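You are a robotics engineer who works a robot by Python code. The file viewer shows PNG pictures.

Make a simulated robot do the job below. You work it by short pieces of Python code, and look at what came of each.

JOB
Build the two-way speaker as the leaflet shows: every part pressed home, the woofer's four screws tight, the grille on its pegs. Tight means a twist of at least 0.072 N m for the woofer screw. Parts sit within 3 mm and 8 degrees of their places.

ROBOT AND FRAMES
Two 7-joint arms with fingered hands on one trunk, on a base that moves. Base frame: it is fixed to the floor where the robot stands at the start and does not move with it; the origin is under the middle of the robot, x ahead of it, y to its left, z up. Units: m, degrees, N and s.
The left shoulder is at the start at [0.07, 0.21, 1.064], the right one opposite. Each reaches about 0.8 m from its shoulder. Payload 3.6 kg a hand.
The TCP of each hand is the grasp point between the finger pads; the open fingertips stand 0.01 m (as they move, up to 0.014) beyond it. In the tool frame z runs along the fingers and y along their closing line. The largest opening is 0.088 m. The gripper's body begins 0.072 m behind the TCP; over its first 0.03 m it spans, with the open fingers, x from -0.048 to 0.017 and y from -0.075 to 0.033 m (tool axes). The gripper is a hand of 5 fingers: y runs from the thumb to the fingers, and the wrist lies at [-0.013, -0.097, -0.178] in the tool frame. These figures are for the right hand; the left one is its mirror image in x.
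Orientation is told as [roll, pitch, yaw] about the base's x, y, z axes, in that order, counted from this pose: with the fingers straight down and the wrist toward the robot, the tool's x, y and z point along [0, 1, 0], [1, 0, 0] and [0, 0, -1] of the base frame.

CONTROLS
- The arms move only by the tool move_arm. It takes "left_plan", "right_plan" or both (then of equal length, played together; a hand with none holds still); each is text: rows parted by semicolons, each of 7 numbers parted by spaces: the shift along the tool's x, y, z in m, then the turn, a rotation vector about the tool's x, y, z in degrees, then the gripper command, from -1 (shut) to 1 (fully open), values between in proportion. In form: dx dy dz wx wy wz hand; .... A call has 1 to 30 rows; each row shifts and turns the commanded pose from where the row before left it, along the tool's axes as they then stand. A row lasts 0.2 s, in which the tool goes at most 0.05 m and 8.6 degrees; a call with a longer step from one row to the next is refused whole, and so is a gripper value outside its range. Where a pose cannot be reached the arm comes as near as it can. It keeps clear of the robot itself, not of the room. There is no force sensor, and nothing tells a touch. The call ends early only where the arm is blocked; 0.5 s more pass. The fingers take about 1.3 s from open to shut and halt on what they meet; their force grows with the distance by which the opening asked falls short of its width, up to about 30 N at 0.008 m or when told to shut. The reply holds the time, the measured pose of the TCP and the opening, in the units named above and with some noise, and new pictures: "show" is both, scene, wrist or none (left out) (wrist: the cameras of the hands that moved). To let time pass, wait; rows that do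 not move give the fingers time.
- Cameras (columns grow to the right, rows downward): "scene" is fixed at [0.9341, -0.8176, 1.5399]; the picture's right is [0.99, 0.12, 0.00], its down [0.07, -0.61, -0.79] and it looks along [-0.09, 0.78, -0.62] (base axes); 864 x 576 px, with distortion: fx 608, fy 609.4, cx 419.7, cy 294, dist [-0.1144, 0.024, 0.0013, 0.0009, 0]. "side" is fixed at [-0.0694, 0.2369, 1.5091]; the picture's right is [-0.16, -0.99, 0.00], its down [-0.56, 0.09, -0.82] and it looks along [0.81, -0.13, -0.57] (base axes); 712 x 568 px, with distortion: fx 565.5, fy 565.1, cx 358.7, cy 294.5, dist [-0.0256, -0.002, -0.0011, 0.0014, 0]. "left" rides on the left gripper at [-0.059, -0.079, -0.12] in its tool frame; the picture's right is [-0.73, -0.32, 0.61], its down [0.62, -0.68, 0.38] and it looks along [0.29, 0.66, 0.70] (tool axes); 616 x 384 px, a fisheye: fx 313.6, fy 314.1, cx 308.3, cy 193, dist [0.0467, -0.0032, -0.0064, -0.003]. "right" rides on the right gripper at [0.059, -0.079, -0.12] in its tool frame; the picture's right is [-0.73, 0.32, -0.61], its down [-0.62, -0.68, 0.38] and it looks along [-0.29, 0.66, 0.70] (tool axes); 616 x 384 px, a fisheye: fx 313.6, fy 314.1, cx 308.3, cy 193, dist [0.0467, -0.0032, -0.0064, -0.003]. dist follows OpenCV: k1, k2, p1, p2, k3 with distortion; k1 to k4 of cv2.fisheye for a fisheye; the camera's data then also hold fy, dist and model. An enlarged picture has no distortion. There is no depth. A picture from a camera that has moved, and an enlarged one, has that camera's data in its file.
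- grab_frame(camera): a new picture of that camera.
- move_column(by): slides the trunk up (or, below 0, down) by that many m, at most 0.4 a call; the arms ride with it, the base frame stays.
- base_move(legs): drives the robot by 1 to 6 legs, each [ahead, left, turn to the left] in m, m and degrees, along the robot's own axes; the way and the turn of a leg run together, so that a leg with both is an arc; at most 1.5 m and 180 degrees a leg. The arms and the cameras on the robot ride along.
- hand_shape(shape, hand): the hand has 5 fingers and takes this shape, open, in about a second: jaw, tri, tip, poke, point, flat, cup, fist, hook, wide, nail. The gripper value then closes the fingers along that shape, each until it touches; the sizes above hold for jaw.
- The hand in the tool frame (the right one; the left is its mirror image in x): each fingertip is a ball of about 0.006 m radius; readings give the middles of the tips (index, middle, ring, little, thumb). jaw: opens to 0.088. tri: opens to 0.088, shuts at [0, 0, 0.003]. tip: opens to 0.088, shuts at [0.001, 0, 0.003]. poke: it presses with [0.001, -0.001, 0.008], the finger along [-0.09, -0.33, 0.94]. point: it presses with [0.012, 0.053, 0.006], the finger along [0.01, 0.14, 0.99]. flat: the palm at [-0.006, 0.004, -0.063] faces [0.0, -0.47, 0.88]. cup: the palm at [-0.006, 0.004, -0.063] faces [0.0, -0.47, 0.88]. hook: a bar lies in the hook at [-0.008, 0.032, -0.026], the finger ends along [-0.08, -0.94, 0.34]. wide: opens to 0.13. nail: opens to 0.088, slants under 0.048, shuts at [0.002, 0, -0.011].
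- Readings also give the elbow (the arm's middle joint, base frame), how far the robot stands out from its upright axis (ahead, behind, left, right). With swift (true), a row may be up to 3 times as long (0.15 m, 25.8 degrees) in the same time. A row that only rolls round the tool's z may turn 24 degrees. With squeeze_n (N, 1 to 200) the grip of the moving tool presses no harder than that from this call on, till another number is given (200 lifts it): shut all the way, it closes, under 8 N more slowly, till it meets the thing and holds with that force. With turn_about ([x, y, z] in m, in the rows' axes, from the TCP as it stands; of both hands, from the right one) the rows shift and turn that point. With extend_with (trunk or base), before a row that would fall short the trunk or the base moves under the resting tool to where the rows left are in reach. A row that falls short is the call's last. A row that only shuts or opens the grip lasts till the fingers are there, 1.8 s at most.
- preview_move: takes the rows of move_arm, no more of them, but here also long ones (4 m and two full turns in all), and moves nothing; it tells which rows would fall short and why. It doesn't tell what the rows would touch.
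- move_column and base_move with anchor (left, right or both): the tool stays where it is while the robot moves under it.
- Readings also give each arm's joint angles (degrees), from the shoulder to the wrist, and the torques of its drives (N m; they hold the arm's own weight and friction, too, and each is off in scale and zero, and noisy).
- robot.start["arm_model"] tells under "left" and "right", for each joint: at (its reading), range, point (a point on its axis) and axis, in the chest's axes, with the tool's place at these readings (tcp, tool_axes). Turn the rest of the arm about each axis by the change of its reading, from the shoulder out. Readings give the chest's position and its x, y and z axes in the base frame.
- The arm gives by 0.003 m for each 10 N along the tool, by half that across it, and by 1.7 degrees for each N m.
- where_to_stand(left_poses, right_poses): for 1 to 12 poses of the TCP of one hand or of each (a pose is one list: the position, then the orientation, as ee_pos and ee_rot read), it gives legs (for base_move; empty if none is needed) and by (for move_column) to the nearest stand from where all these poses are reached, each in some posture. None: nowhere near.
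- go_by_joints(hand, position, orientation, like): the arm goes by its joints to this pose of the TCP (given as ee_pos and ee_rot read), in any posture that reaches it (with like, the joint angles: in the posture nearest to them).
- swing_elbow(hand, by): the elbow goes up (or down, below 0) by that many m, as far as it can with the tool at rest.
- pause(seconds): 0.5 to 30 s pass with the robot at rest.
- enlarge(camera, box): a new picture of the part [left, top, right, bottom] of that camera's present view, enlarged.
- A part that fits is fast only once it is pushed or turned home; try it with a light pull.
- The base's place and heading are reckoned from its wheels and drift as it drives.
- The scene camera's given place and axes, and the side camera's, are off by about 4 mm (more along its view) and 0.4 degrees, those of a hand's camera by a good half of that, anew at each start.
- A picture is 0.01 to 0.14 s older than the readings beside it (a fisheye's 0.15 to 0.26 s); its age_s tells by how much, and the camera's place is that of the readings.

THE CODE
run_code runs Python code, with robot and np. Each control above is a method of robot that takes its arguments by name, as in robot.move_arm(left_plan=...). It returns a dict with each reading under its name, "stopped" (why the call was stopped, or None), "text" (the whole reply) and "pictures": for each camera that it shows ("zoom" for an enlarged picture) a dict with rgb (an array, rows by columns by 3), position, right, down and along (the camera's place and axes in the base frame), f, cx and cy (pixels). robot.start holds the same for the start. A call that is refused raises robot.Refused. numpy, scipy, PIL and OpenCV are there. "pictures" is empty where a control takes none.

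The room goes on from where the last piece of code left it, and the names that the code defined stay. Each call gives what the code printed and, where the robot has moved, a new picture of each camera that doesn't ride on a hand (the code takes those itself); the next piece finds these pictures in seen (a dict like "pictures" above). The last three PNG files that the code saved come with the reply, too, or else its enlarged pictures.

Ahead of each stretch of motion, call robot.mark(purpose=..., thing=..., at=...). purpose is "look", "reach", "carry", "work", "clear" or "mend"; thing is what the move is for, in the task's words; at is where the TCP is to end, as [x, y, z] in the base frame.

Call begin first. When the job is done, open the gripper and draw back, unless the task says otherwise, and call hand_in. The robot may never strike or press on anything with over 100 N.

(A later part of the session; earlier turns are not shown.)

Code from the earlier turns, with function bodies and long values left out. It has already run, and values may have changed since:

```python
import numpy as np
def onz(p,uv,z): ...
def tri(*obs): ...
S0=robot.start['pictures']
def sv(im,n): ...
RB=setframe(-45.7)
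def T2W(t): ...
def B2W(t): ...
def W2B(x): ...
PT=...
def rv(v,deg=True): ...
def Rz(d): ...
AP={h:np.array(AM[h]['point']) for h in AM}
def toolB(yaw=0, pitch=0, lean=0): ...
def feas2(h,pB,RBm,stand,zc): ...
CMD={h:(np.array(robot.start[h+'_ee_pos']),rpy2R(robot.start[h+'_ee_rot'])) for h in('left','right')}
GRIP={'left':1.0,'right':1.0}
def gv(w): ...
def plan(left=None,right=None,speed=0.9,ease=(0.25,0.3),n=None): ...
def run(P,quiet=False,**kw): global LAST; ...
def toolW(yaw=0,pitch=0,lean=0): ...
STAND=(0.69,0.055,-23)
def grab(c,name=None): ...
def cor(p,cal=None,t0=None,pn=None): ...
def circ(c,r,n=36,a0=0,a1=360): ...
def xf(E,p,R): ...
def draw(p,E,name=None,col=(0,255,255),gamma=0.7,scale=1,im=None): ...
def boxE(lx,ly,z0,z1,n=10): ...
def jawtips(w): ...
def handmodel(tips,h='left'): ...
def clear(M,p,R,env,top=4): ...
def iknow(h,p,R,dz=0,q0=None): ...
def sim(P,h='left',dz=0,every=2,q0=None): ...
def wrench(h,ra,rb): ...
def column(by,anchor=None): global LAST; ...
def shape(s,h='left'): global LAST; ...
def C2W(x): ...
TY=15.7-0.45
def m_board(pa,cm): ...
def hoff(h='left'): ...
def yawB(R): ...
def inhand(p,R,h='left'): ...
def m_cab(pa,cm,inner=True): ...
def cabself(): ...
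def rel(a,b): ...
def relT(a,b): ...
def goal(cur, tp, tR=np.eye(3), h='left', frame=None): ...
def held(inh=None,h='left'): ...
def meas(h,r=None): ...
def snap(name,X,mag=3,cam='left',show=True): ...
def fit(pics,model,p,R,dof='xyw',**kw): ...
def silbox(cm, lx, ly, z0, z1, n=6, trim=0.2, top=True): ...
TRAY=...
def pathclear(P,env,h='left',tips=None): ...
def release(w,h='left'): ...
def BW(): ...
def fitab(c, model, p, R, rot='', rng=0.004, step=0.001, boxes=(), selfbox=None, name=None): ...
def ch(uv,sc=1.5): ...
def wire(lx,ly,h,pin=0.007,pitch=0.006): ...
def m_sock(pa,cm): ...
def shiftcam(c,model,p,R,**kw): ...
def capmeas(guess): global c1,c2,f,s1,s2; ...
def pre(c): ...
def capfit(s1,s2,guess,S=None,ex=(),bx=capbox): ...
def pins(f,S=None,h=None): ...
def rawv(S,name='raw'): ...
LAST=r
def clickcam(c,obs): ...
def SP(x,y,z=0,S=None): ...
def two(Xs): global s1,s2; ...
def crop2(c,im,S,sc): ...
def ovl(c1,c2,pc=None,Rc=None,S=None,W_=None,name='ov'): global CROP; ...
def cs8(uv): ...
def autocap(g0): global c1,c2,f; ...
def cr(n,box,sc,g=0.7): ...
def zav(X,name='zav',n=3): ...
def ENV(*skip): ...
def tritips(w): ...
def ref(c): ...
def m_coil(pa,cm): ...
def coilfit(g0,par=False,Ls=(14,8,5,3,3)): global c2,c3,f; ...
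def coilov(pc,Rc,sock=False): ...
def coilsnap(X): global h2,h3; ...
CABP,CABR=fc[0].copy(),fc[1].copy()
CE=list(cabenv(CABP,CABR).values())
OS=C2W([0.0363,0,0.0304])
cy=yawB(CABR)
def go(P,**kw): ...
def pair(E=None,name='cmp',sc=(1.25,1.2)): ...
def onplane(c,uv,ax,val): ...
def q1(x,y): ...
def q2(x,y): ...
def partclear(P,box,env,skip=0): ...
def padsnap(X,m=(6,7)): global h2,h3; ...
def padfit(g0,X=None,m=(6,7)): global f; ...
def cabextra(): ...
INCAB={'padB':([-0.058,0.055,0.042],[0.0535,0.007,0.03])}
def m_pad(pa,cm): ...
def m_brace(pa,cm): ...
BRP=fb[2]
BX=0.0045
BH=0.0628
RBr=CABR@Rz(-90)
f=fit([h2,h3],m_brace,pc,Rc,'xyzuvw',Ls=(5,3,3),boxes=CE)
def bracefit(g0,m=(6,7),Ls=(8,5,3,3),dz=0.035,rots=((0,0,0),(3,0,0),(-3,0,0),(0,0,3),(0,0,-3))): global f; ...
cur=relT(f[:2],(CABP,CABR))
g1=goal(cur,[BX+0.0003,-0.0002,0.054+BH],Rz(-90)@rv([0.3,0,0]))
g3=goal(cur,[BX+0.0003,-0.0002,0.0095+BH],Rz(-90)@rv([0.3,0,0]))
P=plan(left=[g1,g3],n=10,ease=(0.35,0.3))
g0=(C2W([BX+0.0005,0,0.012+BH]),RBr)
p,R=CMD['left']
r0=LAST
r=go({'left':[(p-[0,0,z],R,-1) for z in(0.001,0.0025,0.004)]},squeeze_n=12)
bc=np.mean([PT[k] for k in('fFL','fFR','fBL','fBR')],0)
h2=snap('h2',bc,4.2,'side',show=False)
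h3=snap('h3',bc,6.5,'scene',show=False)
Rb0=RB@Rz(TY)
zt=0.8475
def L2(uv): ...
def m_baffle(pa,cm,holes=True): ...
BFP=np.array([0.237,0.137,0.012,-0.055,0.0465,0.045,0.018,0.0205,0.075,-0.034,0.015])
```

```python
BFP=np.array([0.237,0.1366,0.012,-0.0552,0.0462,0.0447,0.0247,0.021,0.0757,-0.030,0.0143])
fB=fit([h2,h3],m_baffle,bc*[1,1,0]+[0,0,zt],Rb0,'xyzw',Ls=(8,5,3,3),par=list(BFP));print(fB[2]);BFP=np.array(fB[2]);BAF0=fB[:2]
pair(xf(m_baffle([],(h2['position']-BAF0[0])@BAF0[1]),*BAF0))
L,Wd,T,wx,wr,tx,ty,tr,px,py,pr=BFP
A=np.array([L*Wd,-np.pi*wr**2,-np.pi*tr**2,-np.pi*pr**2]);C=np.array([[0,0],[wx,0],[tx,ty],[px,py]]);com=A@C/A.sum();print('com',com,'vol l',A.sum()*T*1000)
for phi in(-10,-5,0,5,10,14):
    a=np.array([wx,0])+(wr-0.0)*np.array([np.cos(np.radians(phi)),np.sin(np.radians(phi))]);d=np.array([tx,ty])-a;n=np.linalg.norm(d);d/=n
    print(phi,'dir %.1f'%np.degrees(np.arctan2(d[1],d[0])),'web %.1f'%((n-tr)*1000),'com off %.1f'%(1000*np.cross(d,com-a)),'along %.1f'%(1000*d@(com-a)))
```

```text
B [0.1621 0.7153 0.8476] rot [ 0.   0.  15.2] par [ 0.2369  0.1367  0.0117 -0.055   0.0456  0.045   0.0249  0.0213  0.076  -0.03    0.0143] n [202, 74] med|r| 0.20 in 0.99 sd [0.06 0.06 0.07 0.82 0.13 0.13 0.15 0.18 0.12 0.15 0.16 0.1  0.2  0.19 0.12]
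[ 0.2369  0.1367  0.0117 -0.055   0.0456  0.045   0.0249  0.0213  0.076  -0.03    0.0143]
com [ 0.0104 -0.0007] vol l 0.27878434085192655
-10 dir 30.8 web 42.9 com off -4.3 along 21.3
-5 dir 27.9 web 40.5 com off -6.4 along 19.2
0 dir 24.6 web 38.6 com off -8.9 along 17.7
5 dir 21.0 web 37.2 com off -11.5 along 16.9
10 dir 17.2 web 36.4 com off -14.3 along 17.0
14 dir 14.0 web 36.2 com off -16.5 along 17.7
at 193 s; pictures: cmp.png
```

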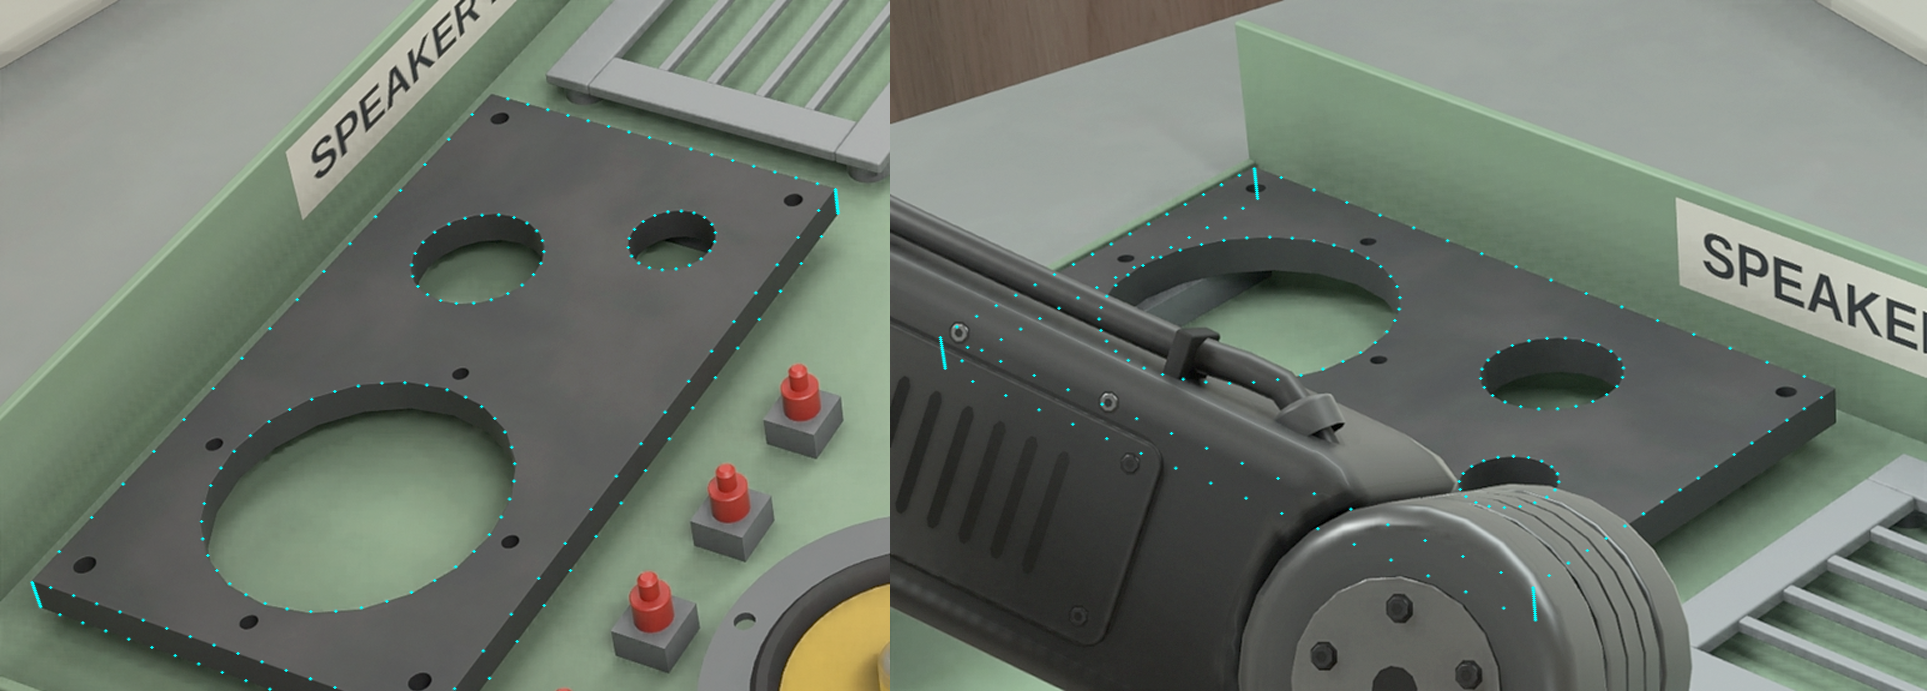

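```python
def bafgrip(phi,pit,lean,dz=-0.0065):
    a=np.array([wx,0])+wr*np.array([np.cos(np.radians(phi)),np.sin(np.radians(phi))]);d=np.array([tx,ty])-a;n=np.linalg.norm(d);d/=n
    th_=np.degrees(np.arctan2(d[1],d[0]));b=np.array([tx,ty])-d*np.sqrt((tr-0.006)**2-0.007**2);a2=a-d*0.0062
    mid=np.r_[(a2+b)/2,dz];R=toolB(th_-90,pit,lean);return mid-R@[0,-0.001,0.003],R,np.linalg.norm(b-a2)-0.012
for phi in(5,-5):
 for lean in(0,10,18,25):
  for pit in(0,):
    pg,Rg,w=bafgrip(phi,pit,lean);pw=BAF0[0]+BAF0[1]@pg;Rw=BAF0[1]@Rg
    out=[]
    for dz in(-0.08,-0.12,-0.16,-0.2,-0.25):
        a=iknow('left',pw,Rw,dz=dz,q0=[-10,60,10,40,30,-20,0]);out.append('%.2f: e%.0f q4 %.0f'%(dz,a[1]*1000,a[0][3]))
    pc_=C2W([0,0,0.0985])+CABR@pg;b=iknow('left',pc_,CABR@Rg,dz=0);b2=iknow('left',pc_+[0,0,0.025],CABR@Rg,dz=-0.05)
    print(phi,lean,pit,round(w,4),out,'| place',np.round(b[0]),round(b[1],4),np.round(b2[0]),round(b2[1],4))
print(LAST['chest position'],LAST['text'][-900:])
```

```text
5 0 0 0.0391 ['-0.08: e107 q4 3', '-0.12: e83 q4 8', '-0.16: e76 q4 20', '-0.20: e52 q4 9', '-0.25: e44 q4 18'] | place [ -2.  37. -34. 113.  28. -51.   2.] 0.0 [  1.  42. -32. 125.  31. -62.   8.] 0.0
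5 10 0 0.0391 ['-0.08: e82 q4 17', '-0.12: e65 q4 19', '-0.16: e49 q4 19', '-0.20: e29 q4 9', '-0.25: e22 q4 17'] | place [ -6.  33. -34. 115.  12. -54.   3.] 0.0 [ -1.  38. -34. 128.  17. -67.   8.] 0.0
5 18 0 0.0391 ['-0.08: e60 q4 23', '-0.12: e43 q4 2', '-0.16: e25 q4 8', '-0.20: e13 q4 19', '-0.25: e0 q4 20'] | place [ -8.  29. -34. 116.  -0. -55.   2.] 0.0 [ -3.  35. -35. 129.   5. -69.   6.] 0.0001
5 25 0 0.0391 ['-0.08: e48 q4 5', '-0.12: e26 q4 2', '-0.16: e4 q4 11', '-0.20: e0 q4 30', '-0.25: e0 q4 41'] | place [-11.  26. -34. 116. -11. -55.   1.] 0.0 [ -5.  32. -37. 130.  -6. -70.   4.] 0.0
-5 0 0 0.0424 ['-0.08: e93 q4 2', '-0.12: e75 q4 7', '-0.16: e62 q4 18', '-0.20: e38 q4 24', '-0.25: e35 q4 19'] | place [ -6.  34. -31. 114.  20. -54.   8.] 0.0 [ -2.  39. -30. 127.  24. -66.  14.] 0.0
-5 10 0 0.0424 ['-0.08: e51 q4 10', '-0.12: e49 q4 17', '-0.16: e28 q4 24', '-0.20: e18 q4 7', '-0.25: e4 q4 11'] | place [ -8.  29. -32. 116.   5. -57.   8.] 0.0001 [ -3.  34. -33. 129.   9. -71.  13.] 0.0002
-5 18 0 0.0424 ['-0.08: e49 q4 20', '-0.12: e28 q4 17', '-0.16: e6 q4 7', '-0.20: e0 q4 27', '-0.25: e0 q4 39'] | place [-10.  25. -33. 117.  -7. -59.   7.] 0.0 [ -5.  31. -35. 130.  -2. -73.  10.] 0.0
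-5 25 0 0.0424 ['-0.08: e31 q4 2', '-0.12: e4 q4 11', '-0.16: e0 q4 33', '-0.20: e0 q4 44', '-0.25: e0 q4 52'] | place [-12.  22. -34. 116. -18. -59.   7.] 0.0 [ -6.  28. -38. 129. -12. -75.   8.] 0.0001
[0.5195, -0.4465, 1.3825] [8.1, 42.4, -43.8, 101.0, 63.4, -46.7, -37.7]
left_joint torques: [3.89, 4.25, 0.52, 1.6, -0.2, -0.15, -0.18]
left_elbow: [0.4903, -0.0272, 1.1488]
right_ee_pos: [0.8168, -0.519, 0.9201]
right_ee_rot: [0.3, 0.1, 54.1]
right_width: 0.0875
right_shape: jaw
right_fingertips: [[0.0053, 0.0487, 0.0022], [-0.0094, 0.0497, 0.0029], [-0.0223, 0.0501, 0.0], [-0.0356, 0.0481, -0.0163], [0.0001, -0.0495, 0.0005]]
right_joint angles: [49.1, 64.1, -122.5, 130.1, -22.3, -48.2, 87.0]
right_joint torques: [5.11, 3.7, 3.24, 3.33, -0.26, 0.08, -0.03]
right_elbow: [0.8556, -0.8243, 1.2659]
left joints allow a turn about the tool's z of: [180.0, -110.0]
trunk travel left (down, up): [-0.917, 0.023]
robot x, y, heading: [0.52, -0.4457, 21.0]
stands out: [0.427, 0.267, 0.481, 0.547]
chest position: [0.5195, -0.4465, 1.3825]
chest axes: [[0.9329, 0.36, -0.0007], [-0.36, 0.9329, 0.0005], [0.0009, -0.0002, 1.0]]
at 193 s; pictures: none, as the robot has not moved
```

```python
print(STAND)
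z1=snap('z1',B2W([1.05,0.44,0.95]),3.3,'scene',show=False);z2=snap('z2',B2W([1.02,0.434,0.96]),6,'side',show=False)
a=draw(z1,None,scale=1.3,gamma=0.6);b=draw(z2,None,scale=1.2,gamma=0.6);H=min(a.shape[0],b.shape[0]);sv(np.hstack([a[:H],b[:H]]),'cmp.png')
r=robot.enlarge(camera='scene',box=[545,330,740,520]);sv(draw(r['pictures']['zoom'],None,scale=1.7),'ov.png')
```

```text
(0.69, 0.055, -23)
at 193 s; pictures: cmp.png, ov.png
```

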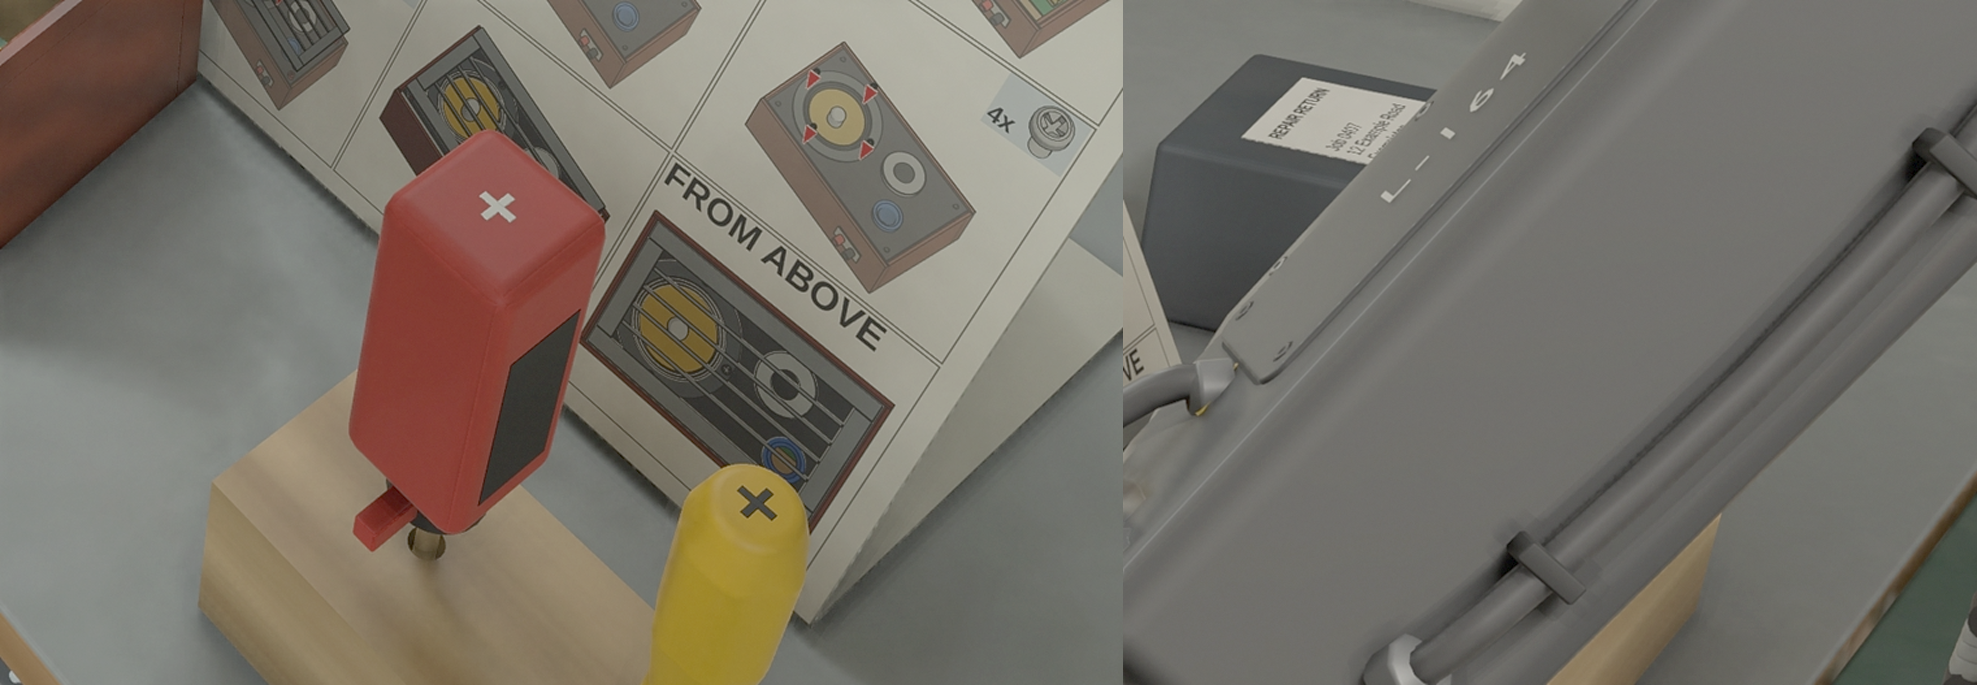

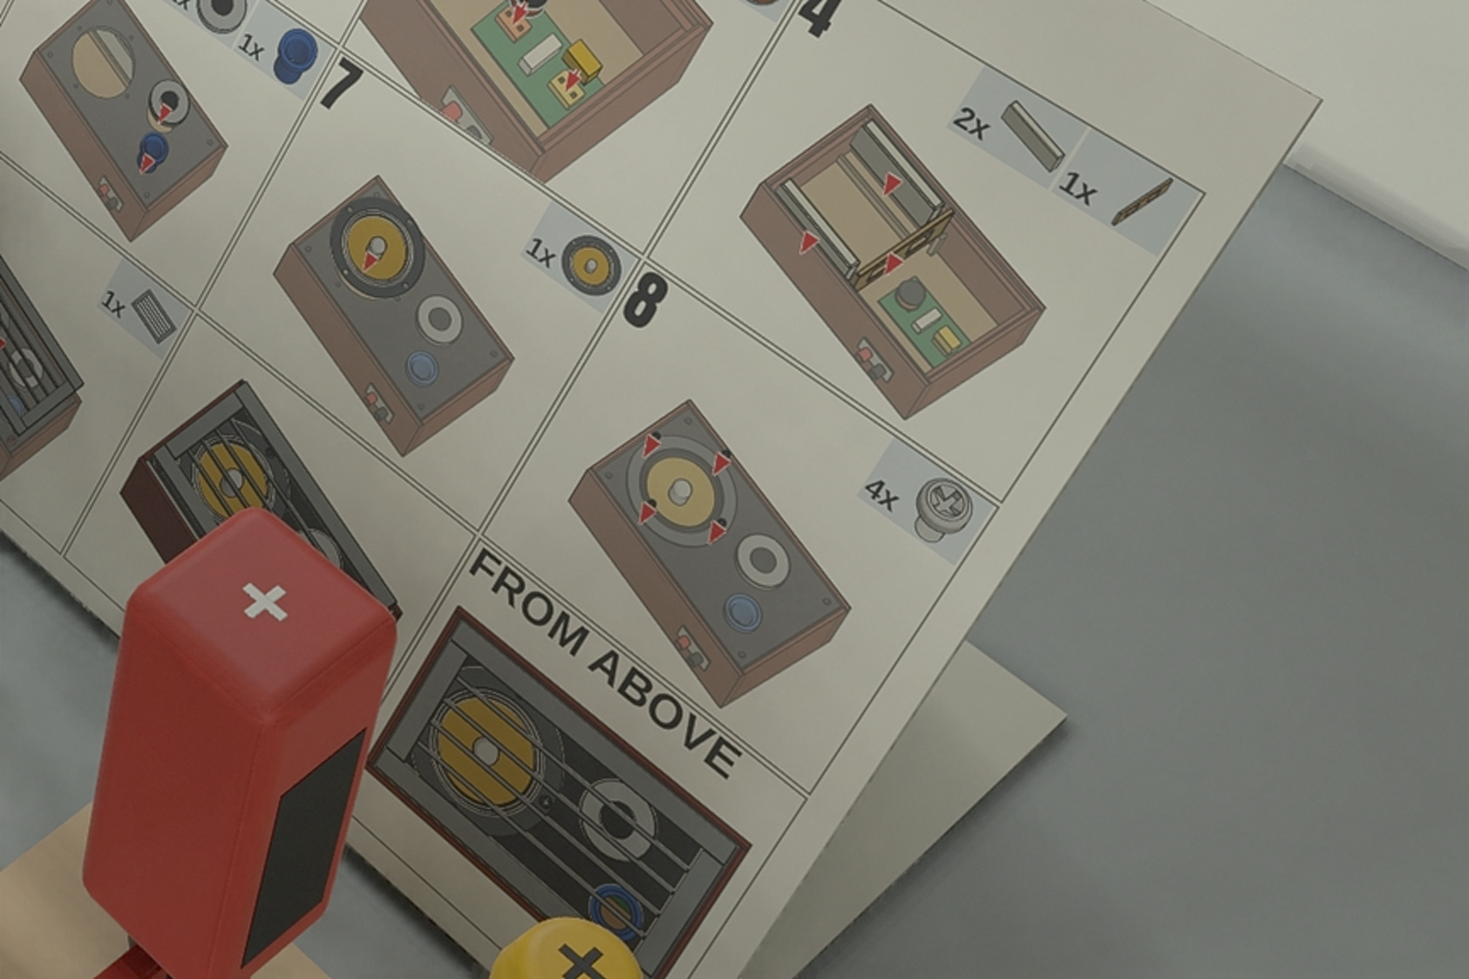

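```python
print('shoulder rel chest',AP['left'][1])
cB=W2B(CABP);RcB=RB.T@CABR
def cpose(x,y,z,yaw=0,pit=0,lean=0): return W2B(C2W([x,y,z])),toolB(cy+yaw,pit,lean)
pg,Rg,w=bafgrip(0,0,0)
GR=W2B(T2W([0.625,0.645,0.84]));print(GR)
POS={'baf pick':(W2B(BAF0[0]+BAF0[1]@pg),RB.T@BAF0[1]@Rg),'baf over':(W2B(C2W([0,0,0.12])+CABR@pg),RcB@Rg),
'tw pick':([0.515,0.629,0.848],toolB(TY)),'tw over':cpose(0.045,0.025,0.13),'port over':cpose(0.076,-0.03,0.16),
'woof pick':([0.143,0.506,0.88],toolB(TY)),'woof over':cpose(-0.055,0,0.165),'screw':([0.57,0.68,0.84],toolB(TY)),'scr F':cpose(-0.055,-0.053,0.125),
'peg1':([0.092,0.593,0.845],toolB(TY)),'pegFR':cpose(0.108,-0.058,0.125),'pegFL':cpose(-0.108,-0.058,0.125),'gr pick':(GR,toolB(TY)),'gr over':cpose(0,0,0.14)}
for du in(0,-0.08,-0.14):
  for zc in(1.38,1.32,1.26):
    st=(0.682+du,0.061,-23.3);o=[]
    for k,(pb_,Rb_) in POS.items():
        z=feas2('left',pb_,Rb_,st,zc);o.append('%s:%s'%(k,'--' if z is None else '%d/%d'%(z[0],z[1][3])))
    print(du,zc,' '.join(o))
```

```text
shoulder rel chest [0.0671 0.2104 0.0003]
[0.4271 0.7901 0.84  ]
0 1.38 baf pick:-- baf over:25/118 tw pick:28/84 tw over:6/112 port over:1/115 woof pick:37/69 woof over:6/133 screw:32/68 scr F:13/130 peg1:-- pegFR:3/105 pegFL:8/135 gr pick:-- gr over:8/122
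0 1.32 baf pick:-- baf over:16/127 tw pick:22/97 tw over:0/121 port over:6/123 woof pick:31/82 woof over:-- screw:24/82 scr F:3/140 peg1:36/38 pegFR:6/114 pegFL:-- gr pick:40/42 gr over:0/131
0 1.26 baf pick:-- baf over:8/135 tw pick:16/107 tw over:6/127 port over:9/129 woof pick:25/91 woof over:-- screw:17/93 scr F:-- peg1:38/55 pegFR:7/121 pegFL:-- gr pick:46/58 gr over:3/138
-0.08 1.38 baf pick:-- baf over:33/110 tw pick:24/81 tw over:3/98 port over:7/100 woof pick:35/87 woof over:3/123 screw:27/61 scr F:8/120 peg1:48/50 pegFR:5/88 pegFL:12/128 gr pick:-- gr over:3/110
-0.08 1.32 baf pick:-- baf over:23/120 tw pick:16/94 tw over:8/107 port over:10/107 woof pick:29/98 woof over:3/131 screw:19/76 scr F:1/130 peg1:41/67 pegFR:5/97 pegFL:5/138 gr pick:43/45 gr over:6/119
-0.08 1.26 baf pick:-- baf over:16/127 tw pick:9/104 tw over:10/113 port over:11/112 woof pick:23/107 woof over:6/137 screw:12/87 scr F:-- peg1:34/78 pegFR:6/103 pegFL:-- gr pick:40/61 gr over:8/125
-0.14 1.38 baf pick:-- baf over:33/102 tw pick:22/76 tw over:0/85 port over:5/86 woof pick:34/97 woof over:0/114 screw:27/51 scr F:4/111 peg1:61/65 pegFR:1/72 pegFL:8/120 gr pick:-- gr over:0/99
-0.14 1.32 baf pick:-- baf over:29/111 tw pick:15/89 tw over:10/94 port over:7/93 woof pick:27/108 woof over:7/121 screw:17/68 scr F:0/119 peg1:39/79 pegFR:1/81 pegFL:1/129 gr pick:41/43 gr over:8/107
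-0.14 1.26 baf pick:17/19 baf over:25/118 tw pick:8/99 tw over:11/100 port over:7/98 woof pick:20/117 woof over:10/127 screw:10/80 scr F:4/126 peg1:32/90 pegFR:2/88 pegFL:-- gr pick:36/59 gr over:11/113
at 193 s; pictures: none, as the robot has not moved
```

```python
pg,Rg,wB=bafgrip(-2,-3,22);pw=BAF0[0]+BAF0[1]@pg;Rw=BAF0[1]@Rg
for dz in(-0.19,-0.21,-0.23):
    a=iknow('left',pw,Rw,dz=dz,q0=[-10,60,10,40,30,-20,0]);print(dz,np.round(a[0]),round(a[1],4),W2B(a[2][3]))
TRAY['pegs']=(B2W([0.157,0.6105,0.8375]),RB@Rz(TY),np.array([0.076,0.009,0.0145]))
TRAY['back']=(BAF0[0]+BAF0[1]@[0.1,0.085,0.005],BAF0[1],np.array([0.3,0.003,0.03]))
print(clear(handmodel(tritips(wB+0.011)),pw,Rw,ENV(),3),wB)
pM=B2W([0.31,0.63,0.965]);RM=toolW(-50,-2,14)
p,R=CMD['left']
robot.mark(purpose='clear',thing='brace',at=[float(x) for x in p+[0,0,0.07]])
r=run({'left':release(0.024)})
P=plan(left=[(p+[0,0,0.025],R),(p+[0,0,0.07]+B2W([-0.02,0.003,0]),R),(B2W([0.52,0.53,0.975]),toolW(-68,0,4)),(pM,RM)],speed=0.85)
print(len(P['left']),pathclear(P,ENV('brace'),tips=jawtips));o=sim(P,every=5)
a=iknow('left',pM,RM,dz=-0.21,q0=o[-1][0]);print(np.round(a[0]),a[1],W2B(a[2][3]))
robot.mark(purpose='reach',thing='baffle',at=[float(x) for x in pw])
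r=go(P)
```

```text
-0.19 [ 21.  66.  -8.  33. 100. -55. -96.] 0.0002 [0.2871 0.3808 1.0847]
-0.21 [ 17.  69.  -7.  38. 102. -55. -93.] 0.0001 [0.2766 0.3724 1.0744]
-0.23 [ 14.  72.  -7.  42. 104. -55. -89.] 0.0001 [0.268  0.3664 1.0663]
[(8.0, 'index', 'trayfloor'), (13.2, 'middle', 'trayfloor'), (13.2, 'thumb', 'trayfloor')] 0.04115464203699727
left B [0.7048 0.448  0.885 ] err mm [ 0.2  2.  -2.1] rot err [-0.03  0.17  0.18] w 0.0218 q [8.1, 42.2, -43.9, 100.5, 63.4, -46.5, -38.0] elbow [0.36 0.33 1.15]
t 194.7 chest z 1.3815 stopped None
15 ((13.9, 'middle', 'coilin'), 0)
0 [  8.  43. -44. 103.  63. -48. -37.] elbow [0.358 0.333 1.149] wrist [0.603 0.473 1.069] err 0.0
5 [ -6.  69. -28. 117.  71. -36. -27.] elbow [0.261 0.329 1.258] wrist [0.484 0.486 1.15 ] err 0.0
10 [-18.  92. -30.  99. 122.  -7. -62.] elbow [0.242 0.348 1.37 ] wrist [0.33  0.522 1.152] err 0.1
14 [-10.  88. -36.  82. 150. -13. -92.] elbow [0.241 0.344 1.352] wrist [0.26  0.548 1.144] err 0.0
[ 10. 121. -50. 100. 164. -23. -85.] 1.3431046919633159e-05 [0.2612 0.3092 1.3129]
left B [0.3094 0.6302 0.9641] err mm [-0.6  0.2 -0.9] rot err [0.15 0.04 0.18] w 0.0223 q [-6.4, 89.1, -41.1, 83.0, 154.4, -12.3, -95.2] elbow [0.24 0.34 1.36]
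t 199.0 chest z 1.3818 stopped None
at 199 s; pictures: scene, side
```

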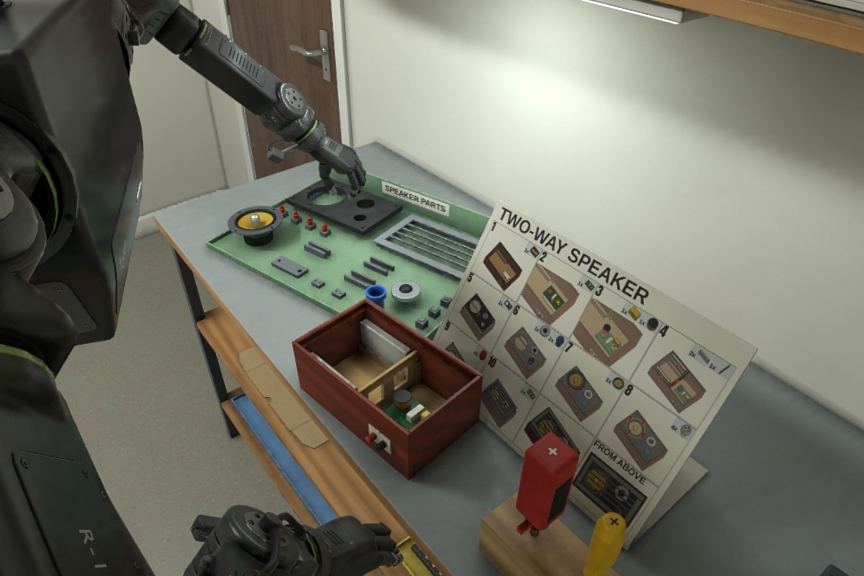

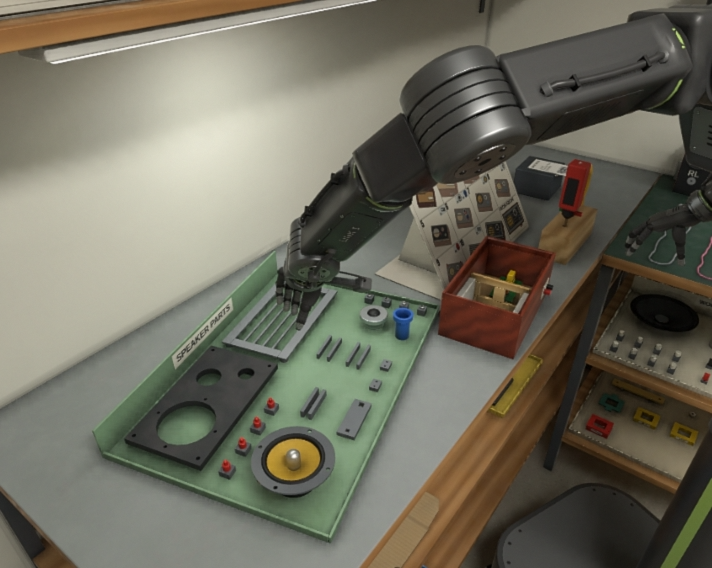

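```python
h2=snap('h2',C2W([0,0,0.05]),4.5,'side',show=False);h3=snap('h3',C2W([0,0,0.05]),4.0,'scene',show=False)
fc=fit([h2,h3],lambda pa,cm:m_cab(pa,cm,False),CABP,CABR,'xyzw',Ls=(5,3,3),selfbox=cabself());print('cab moved',W2B(fc[0]-CABP)*1000,yawB(fc[1])-cy)
sv(draw(h3,None,scale=1.8,gamma=0.55),'ov.png')
z2=snap('z2',C2W([0.06,0,0.04]),16,'side',show=False);z3=snap('z3',C2W([0.055,0,0.035]),18,'scene',show=False)
E=lambda c:np.vstack([xf(m_coil([],(c['position']-OS)@CABR),OS+[0,0,0.016],CABR),xf(m_board([],(c['position']-BW()[0])@CABR),*BW())])
sv(np.hstack([draw(z2,E(z2),scale=1.2)[:680],draw(z3,E(z3),scale=1.2)[:680]]),'cmp.png')
r=column(-0.21,anchor='left')
```

```text
B [0.6979 0.4524 0.8203] rot [0.  0.  7.3] par [] n [134, 116] med|r| 0.30 in 0.96 sd [0.06 0.06 0.07 0.59]
cab moved [ 0.0614 -0.0938  0.0522] -0.012804041455676263
left B [0.3102 0.6299 0.9649] err mm [ 0.2 -0.1 -0.1] rot err [0.17 0.03 0.23] w 0.0223 q [10.5, 121.5, -50.6, 101.1, 163.7, -22.3, -84.8] elbow [0.26 0.31 1.31]
right B [0.9406 0.2221 0.71  ] err mm [0.6 2.1 0. ] rot err [-0.17  0.21 -0.17] w 0.0875 q [49.0, 64.3, -122.3, 130.3, -22.2, -48.1, 86.7] elbow [1.19 0.03 1.06]
t 202.7 chest z 1.1731 stopped None
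at 203 s; pictures: scene, side, ov.png, cmp.png
```

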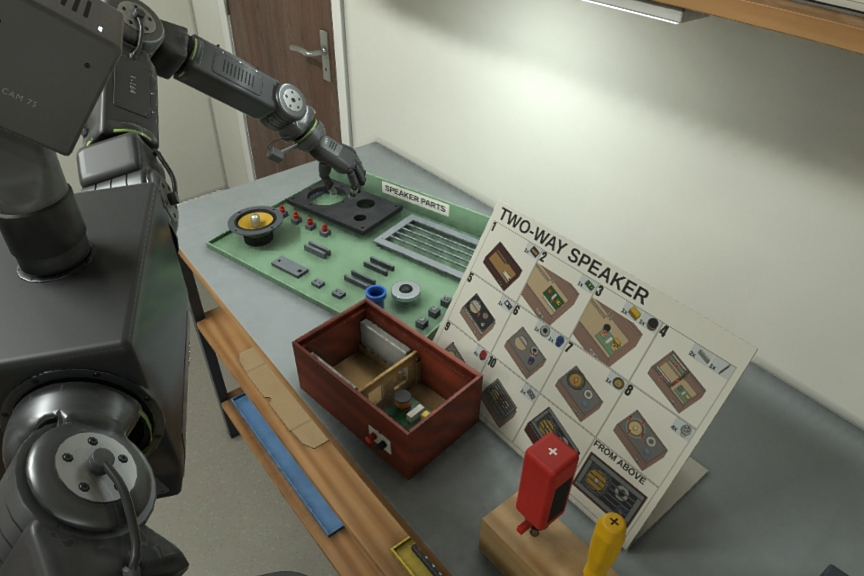

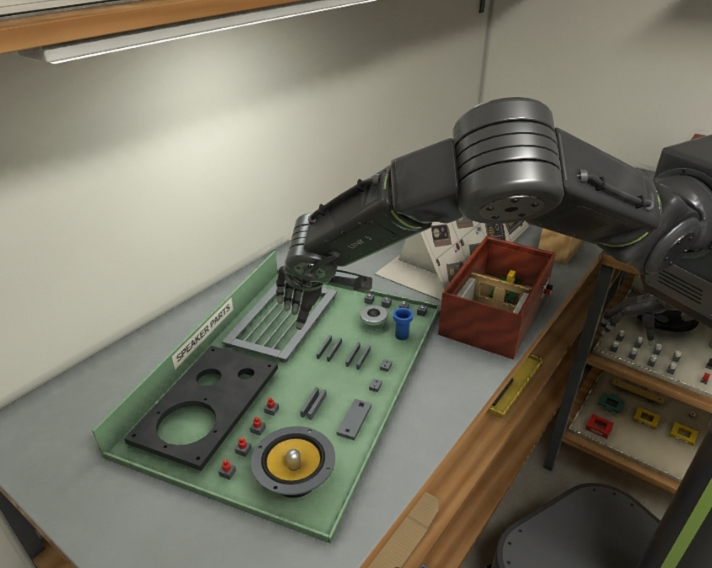

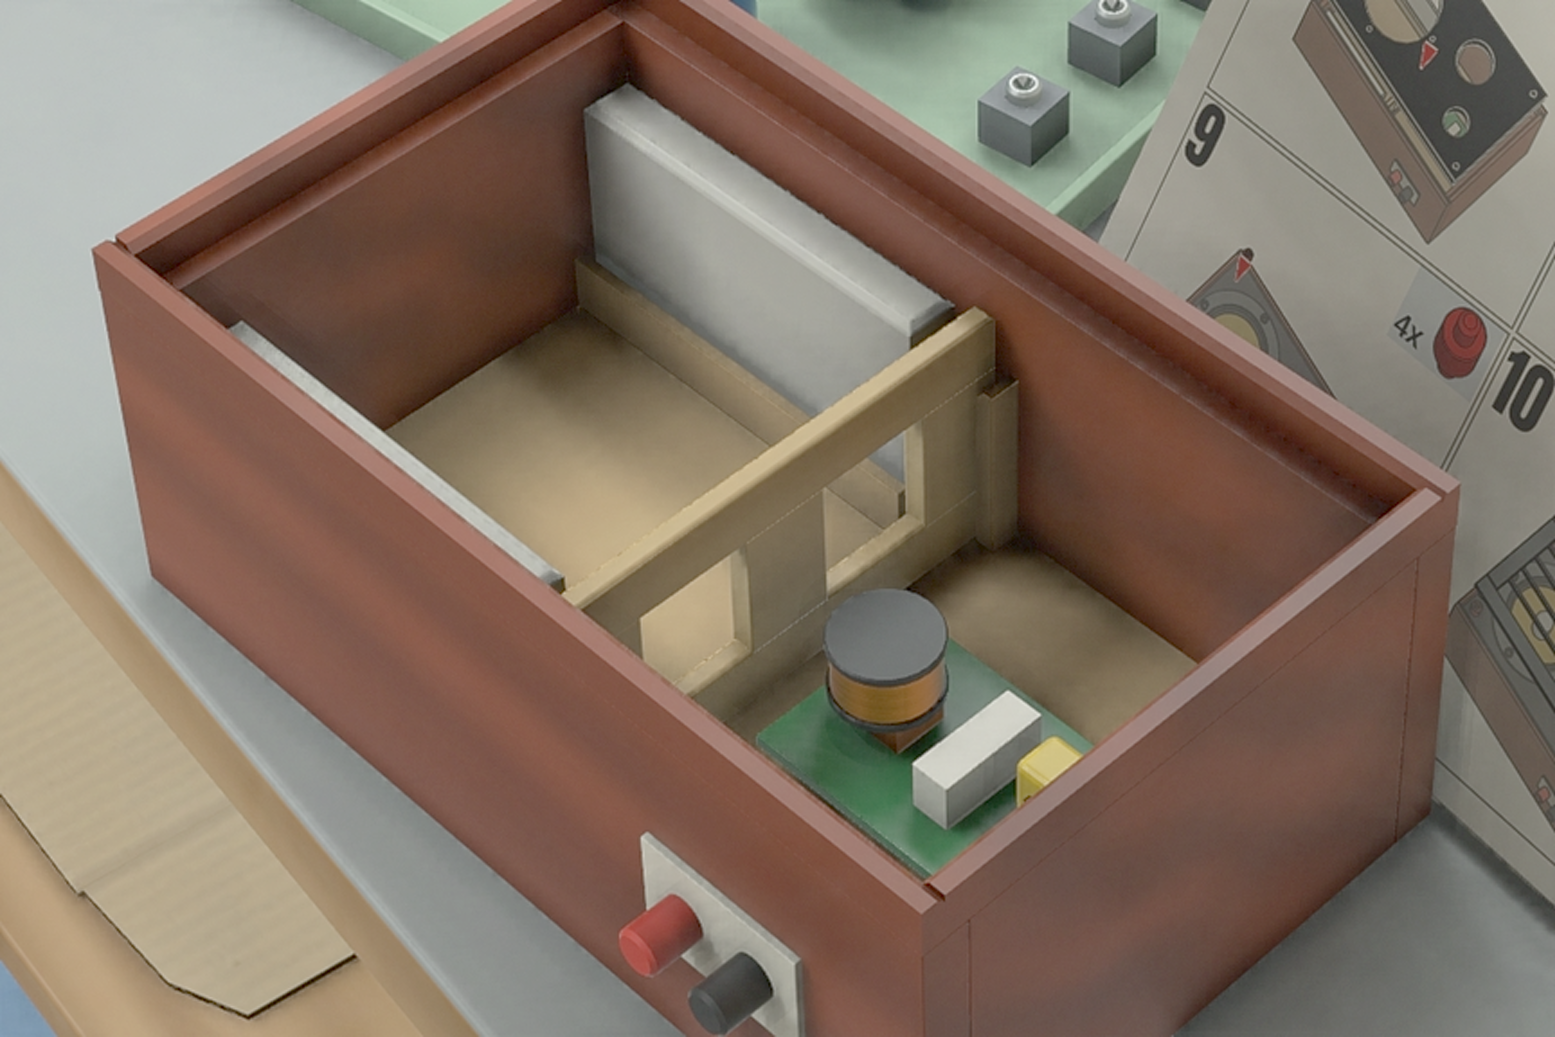

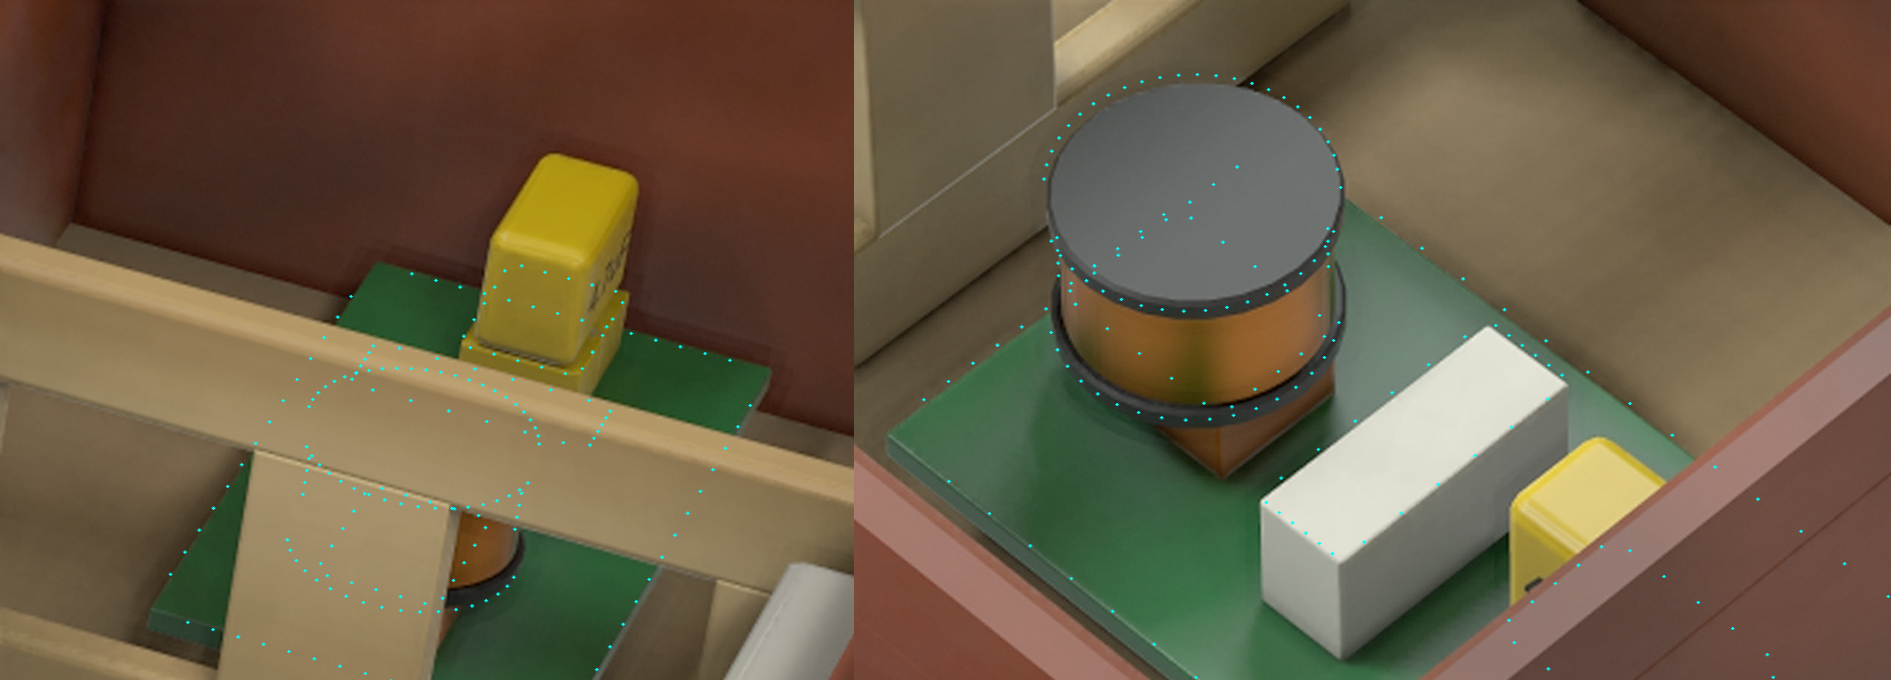

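```python
a=cor(dict(S0['scene'],cam='scene'));b=cor(dict(S0['side'],cam='side'))
n1=grab('scene');n2=grab('side')
sv(np.vstack([np.hstack([draw(S0['scene'],None,gamma=0.6)[:568],draw(S0['side'],None,gamma=0.6)]),np.hstack([draw(n1,None,gamma=0.6)[:568],draw(n2,None,gamma=0.6)])]),'cmp.png')
for z in(0.82,0.7,0.6,0.5,0.4,0.3):
    print(z,'cardboard',np.round(W2B(onz(a,(327,441),z)),3),np.round(W2B(onz(a,(252,348),z)),3),'side end',np.round(W2B(onz(b,(432,497),z)),3))
print(W2B(tri((a,(313,447)),(b,(432,494)))[0]),tri((a,(313,447)),(b,(432,494)))[1]);print(LAST['text'][-420:])
g1=grab('right');sv(draw(g1,None,scale=2,gamma=0.6),'ov.png')
```

```text
0.82 cardboard [0.703 0.34  0.82 ] [0.451 0.341 0.82 ] side end [0.238 0.332 0.82 ]
0.7 cardboard [0.614 0.38  0.7  ] [0.32  0.381 0.7  ] side end [0.318 0.369 0.7  ]
0.6 cardboard [0.54  0.414 0.6  ] [0.211 0.415 0.6  ] side end [0.385 0.399 0.6  ]
0.5 cardboard [0.467 0.447 0.5  ] [0.102 0.449 0.5  ] side end [0.452 0.43  0.5  ]
0.4 cardboard [0.393 0.481 0.4  ] [-0.007  0.482  0.4  ] side end [0.518 0.46  0.4  ]
0.3 cardboard [0.319 0.514 0.3  ] [-0.116  0.516  0.3  ] side end [0.585 0.49  0.3  ]
[0.4581 0.425  0.4973] [0.0087 0.0087]
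joint angles: [49.0, 64.3, -122.3, 130.3, -22.2, -48.1, 86.7]
right_joint torques: [4.74, 3.75, 2.8, 3.07, -0.43, 0.1, 0.0]
right_elbow: [0.8544, -0.8283, 1.0586]
trunk travel left (down, up): [-0.707, 0.233]
robot x, y, heading: [0.52, -0.4457, 21.0]
stands out: [0.431, 0.267, 0.632, 0.547]
chest position: [0.5203, -0.4438, 1.1731]
chest axes: [[0.9329, 0.36, -0.0012], [-0.36, 0.9329, -0.0007], [0.0008, 0.001, 1.0]]
at 203 s; pictures: cmp.png, ov.png
```

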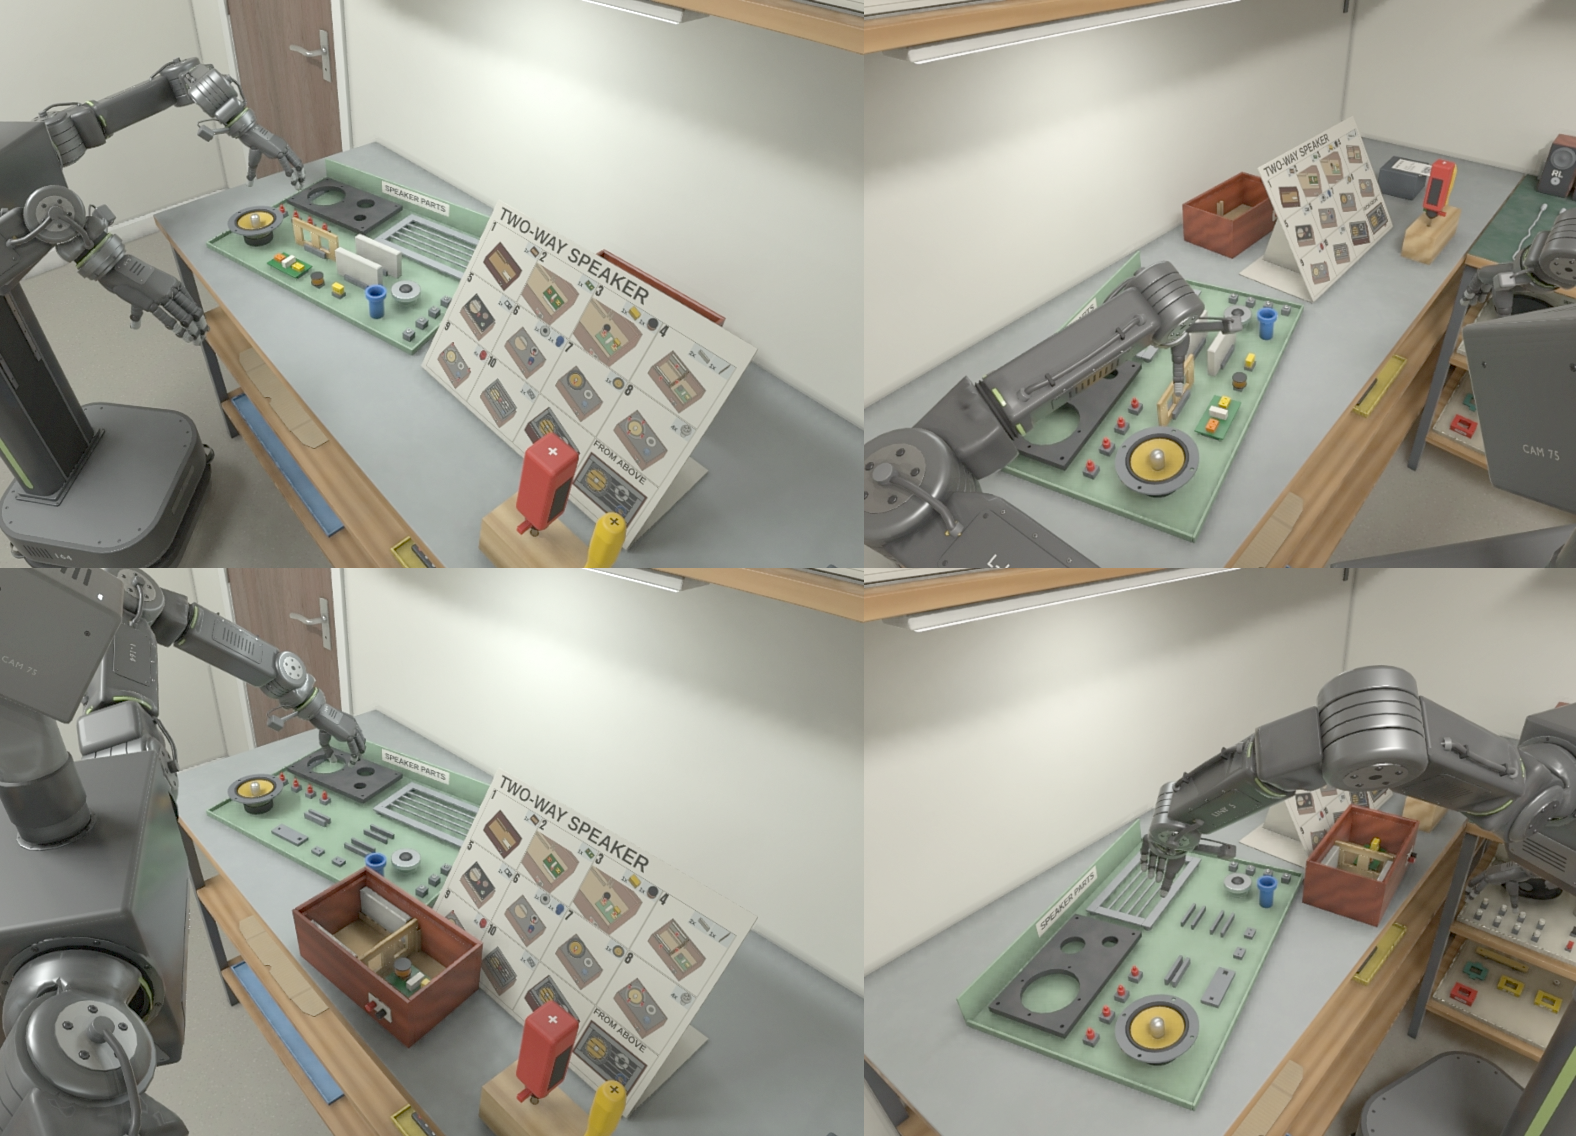

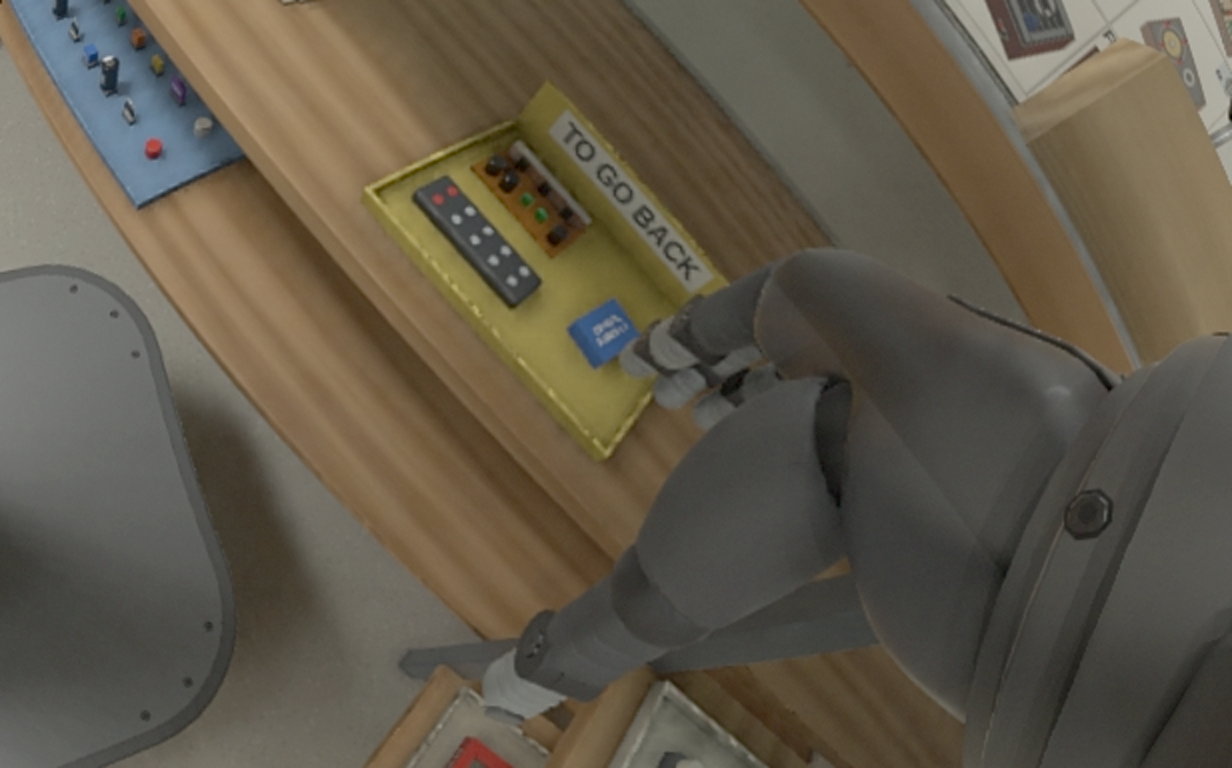

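```python
robot.mark(purpose='reach',thing='baffle',at=[float(x) for x in pw])
r=shape('tri');GRIP['left']=1.0
pH=pw+[0,0,0.024]
P=plan(left=[(pH+[0,0,0.03]+B2W([0.025,-0.018,0]),Rw,gv(0.06)),(pH,Rw,gv(wB+0.011))],speed=0.6)
print(len(P['left']));o=sim(P,every=3)
r=go(P)
if r:
    print(r['left_fingertips'])
    mid=BAF0[0]+BAF0[1]@[0.01,0.01,0]
    h1=snap('h1',mid,2.2,'left',show=False);h2=snap('h2',mid+[0,0,0.01],8,'side',show=False);h3=snap('h3',mid+[0,0,0.01],12,'scene',show=False)
    def tipE(c,ks=(0,1,4),h='left'):
        ph,Rh=meas(h);return np.vstack([xf(circ((0,0,0),0.006,20),ph+Rh@LAST[h+'_fingertips'][k],np.array([c['right'],c['down'],c['along']]).T) for k in ks])
    a=draw(h2,tipE(h2),scale=1.25,gamma=0.5);b=draw(h3,tipE(h3),scale=1.2,gamma=0.5);H=min(a.shape[0],b.shape[0]);sv(np.hstack([a[:H],b[:H]]),'cmp.png')
    fH=fitab(h1,m_baffle,*BAF0,rng=0.006);print('hand cam offset',np.round((fH[0][0]-BAF0[0])@BAF0[1]*1000,1),fH[2]);sv(draw(h1,fH[3],scale=1.5,gamma=0.5),'ov.png')
```

```text
tri 0.0824 [[-0.0064, 0.0494, 0.0021], [0.0066, 0.0494, 0.0038], [0.0204, -0.0063, -0.0429], [0.0299, -0.007, -0.0482], [-0.0001, -0.0493, 0.0003]] 203.6
9
0 [ 10. 120. -50.  99. 163. -23. -85.] elbow [0.258 0.312 1.309] wrist [0.254 0.551 1.142] err 0.0
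3 [  7. 110. -48.  83. 159. -25. -91.] elbow [0.246 0.331 1.26 ] wrist [0.207 0.579 1.11 ] err 0.2
6 [  1.  90. -27.  57. 138. -39. -90.] elbow [0.242 0.352 1.162] wrist [0.156 0.614 1.063] err 0.1
8 [ 16.  79. -24.  44. 120. -49. -91.] elbow [0.258 0.366 1.111] wrist [0.14  0.626 1.043] err 0.2
left B [0.169  0.7245 0.8663] err mm [-1.4 -0.2 -1.6] rot err [-0.12  0.06  0.21] w 0.0501 q [28.5, 82.3, -46.6, 44.6, 132.5, -45.5, -93.9] elbow [0.26 0.37 1.13]
t 206.1 chest z 1.1691 stopped None
[[-0.007, 0.0304, 0.0037], [0.0071, 0.0305, 0.0026], [0.0215, -0.006, -0.0464], [0.0308, -0.0067, -0.0522], [0.0006, -0.0324, 0.0028]]
hand cam offset [0.8 0.7 0.8] 0.3275862068965517
at 206 s; pictures: scene, side, cmp.png, ov.png
```

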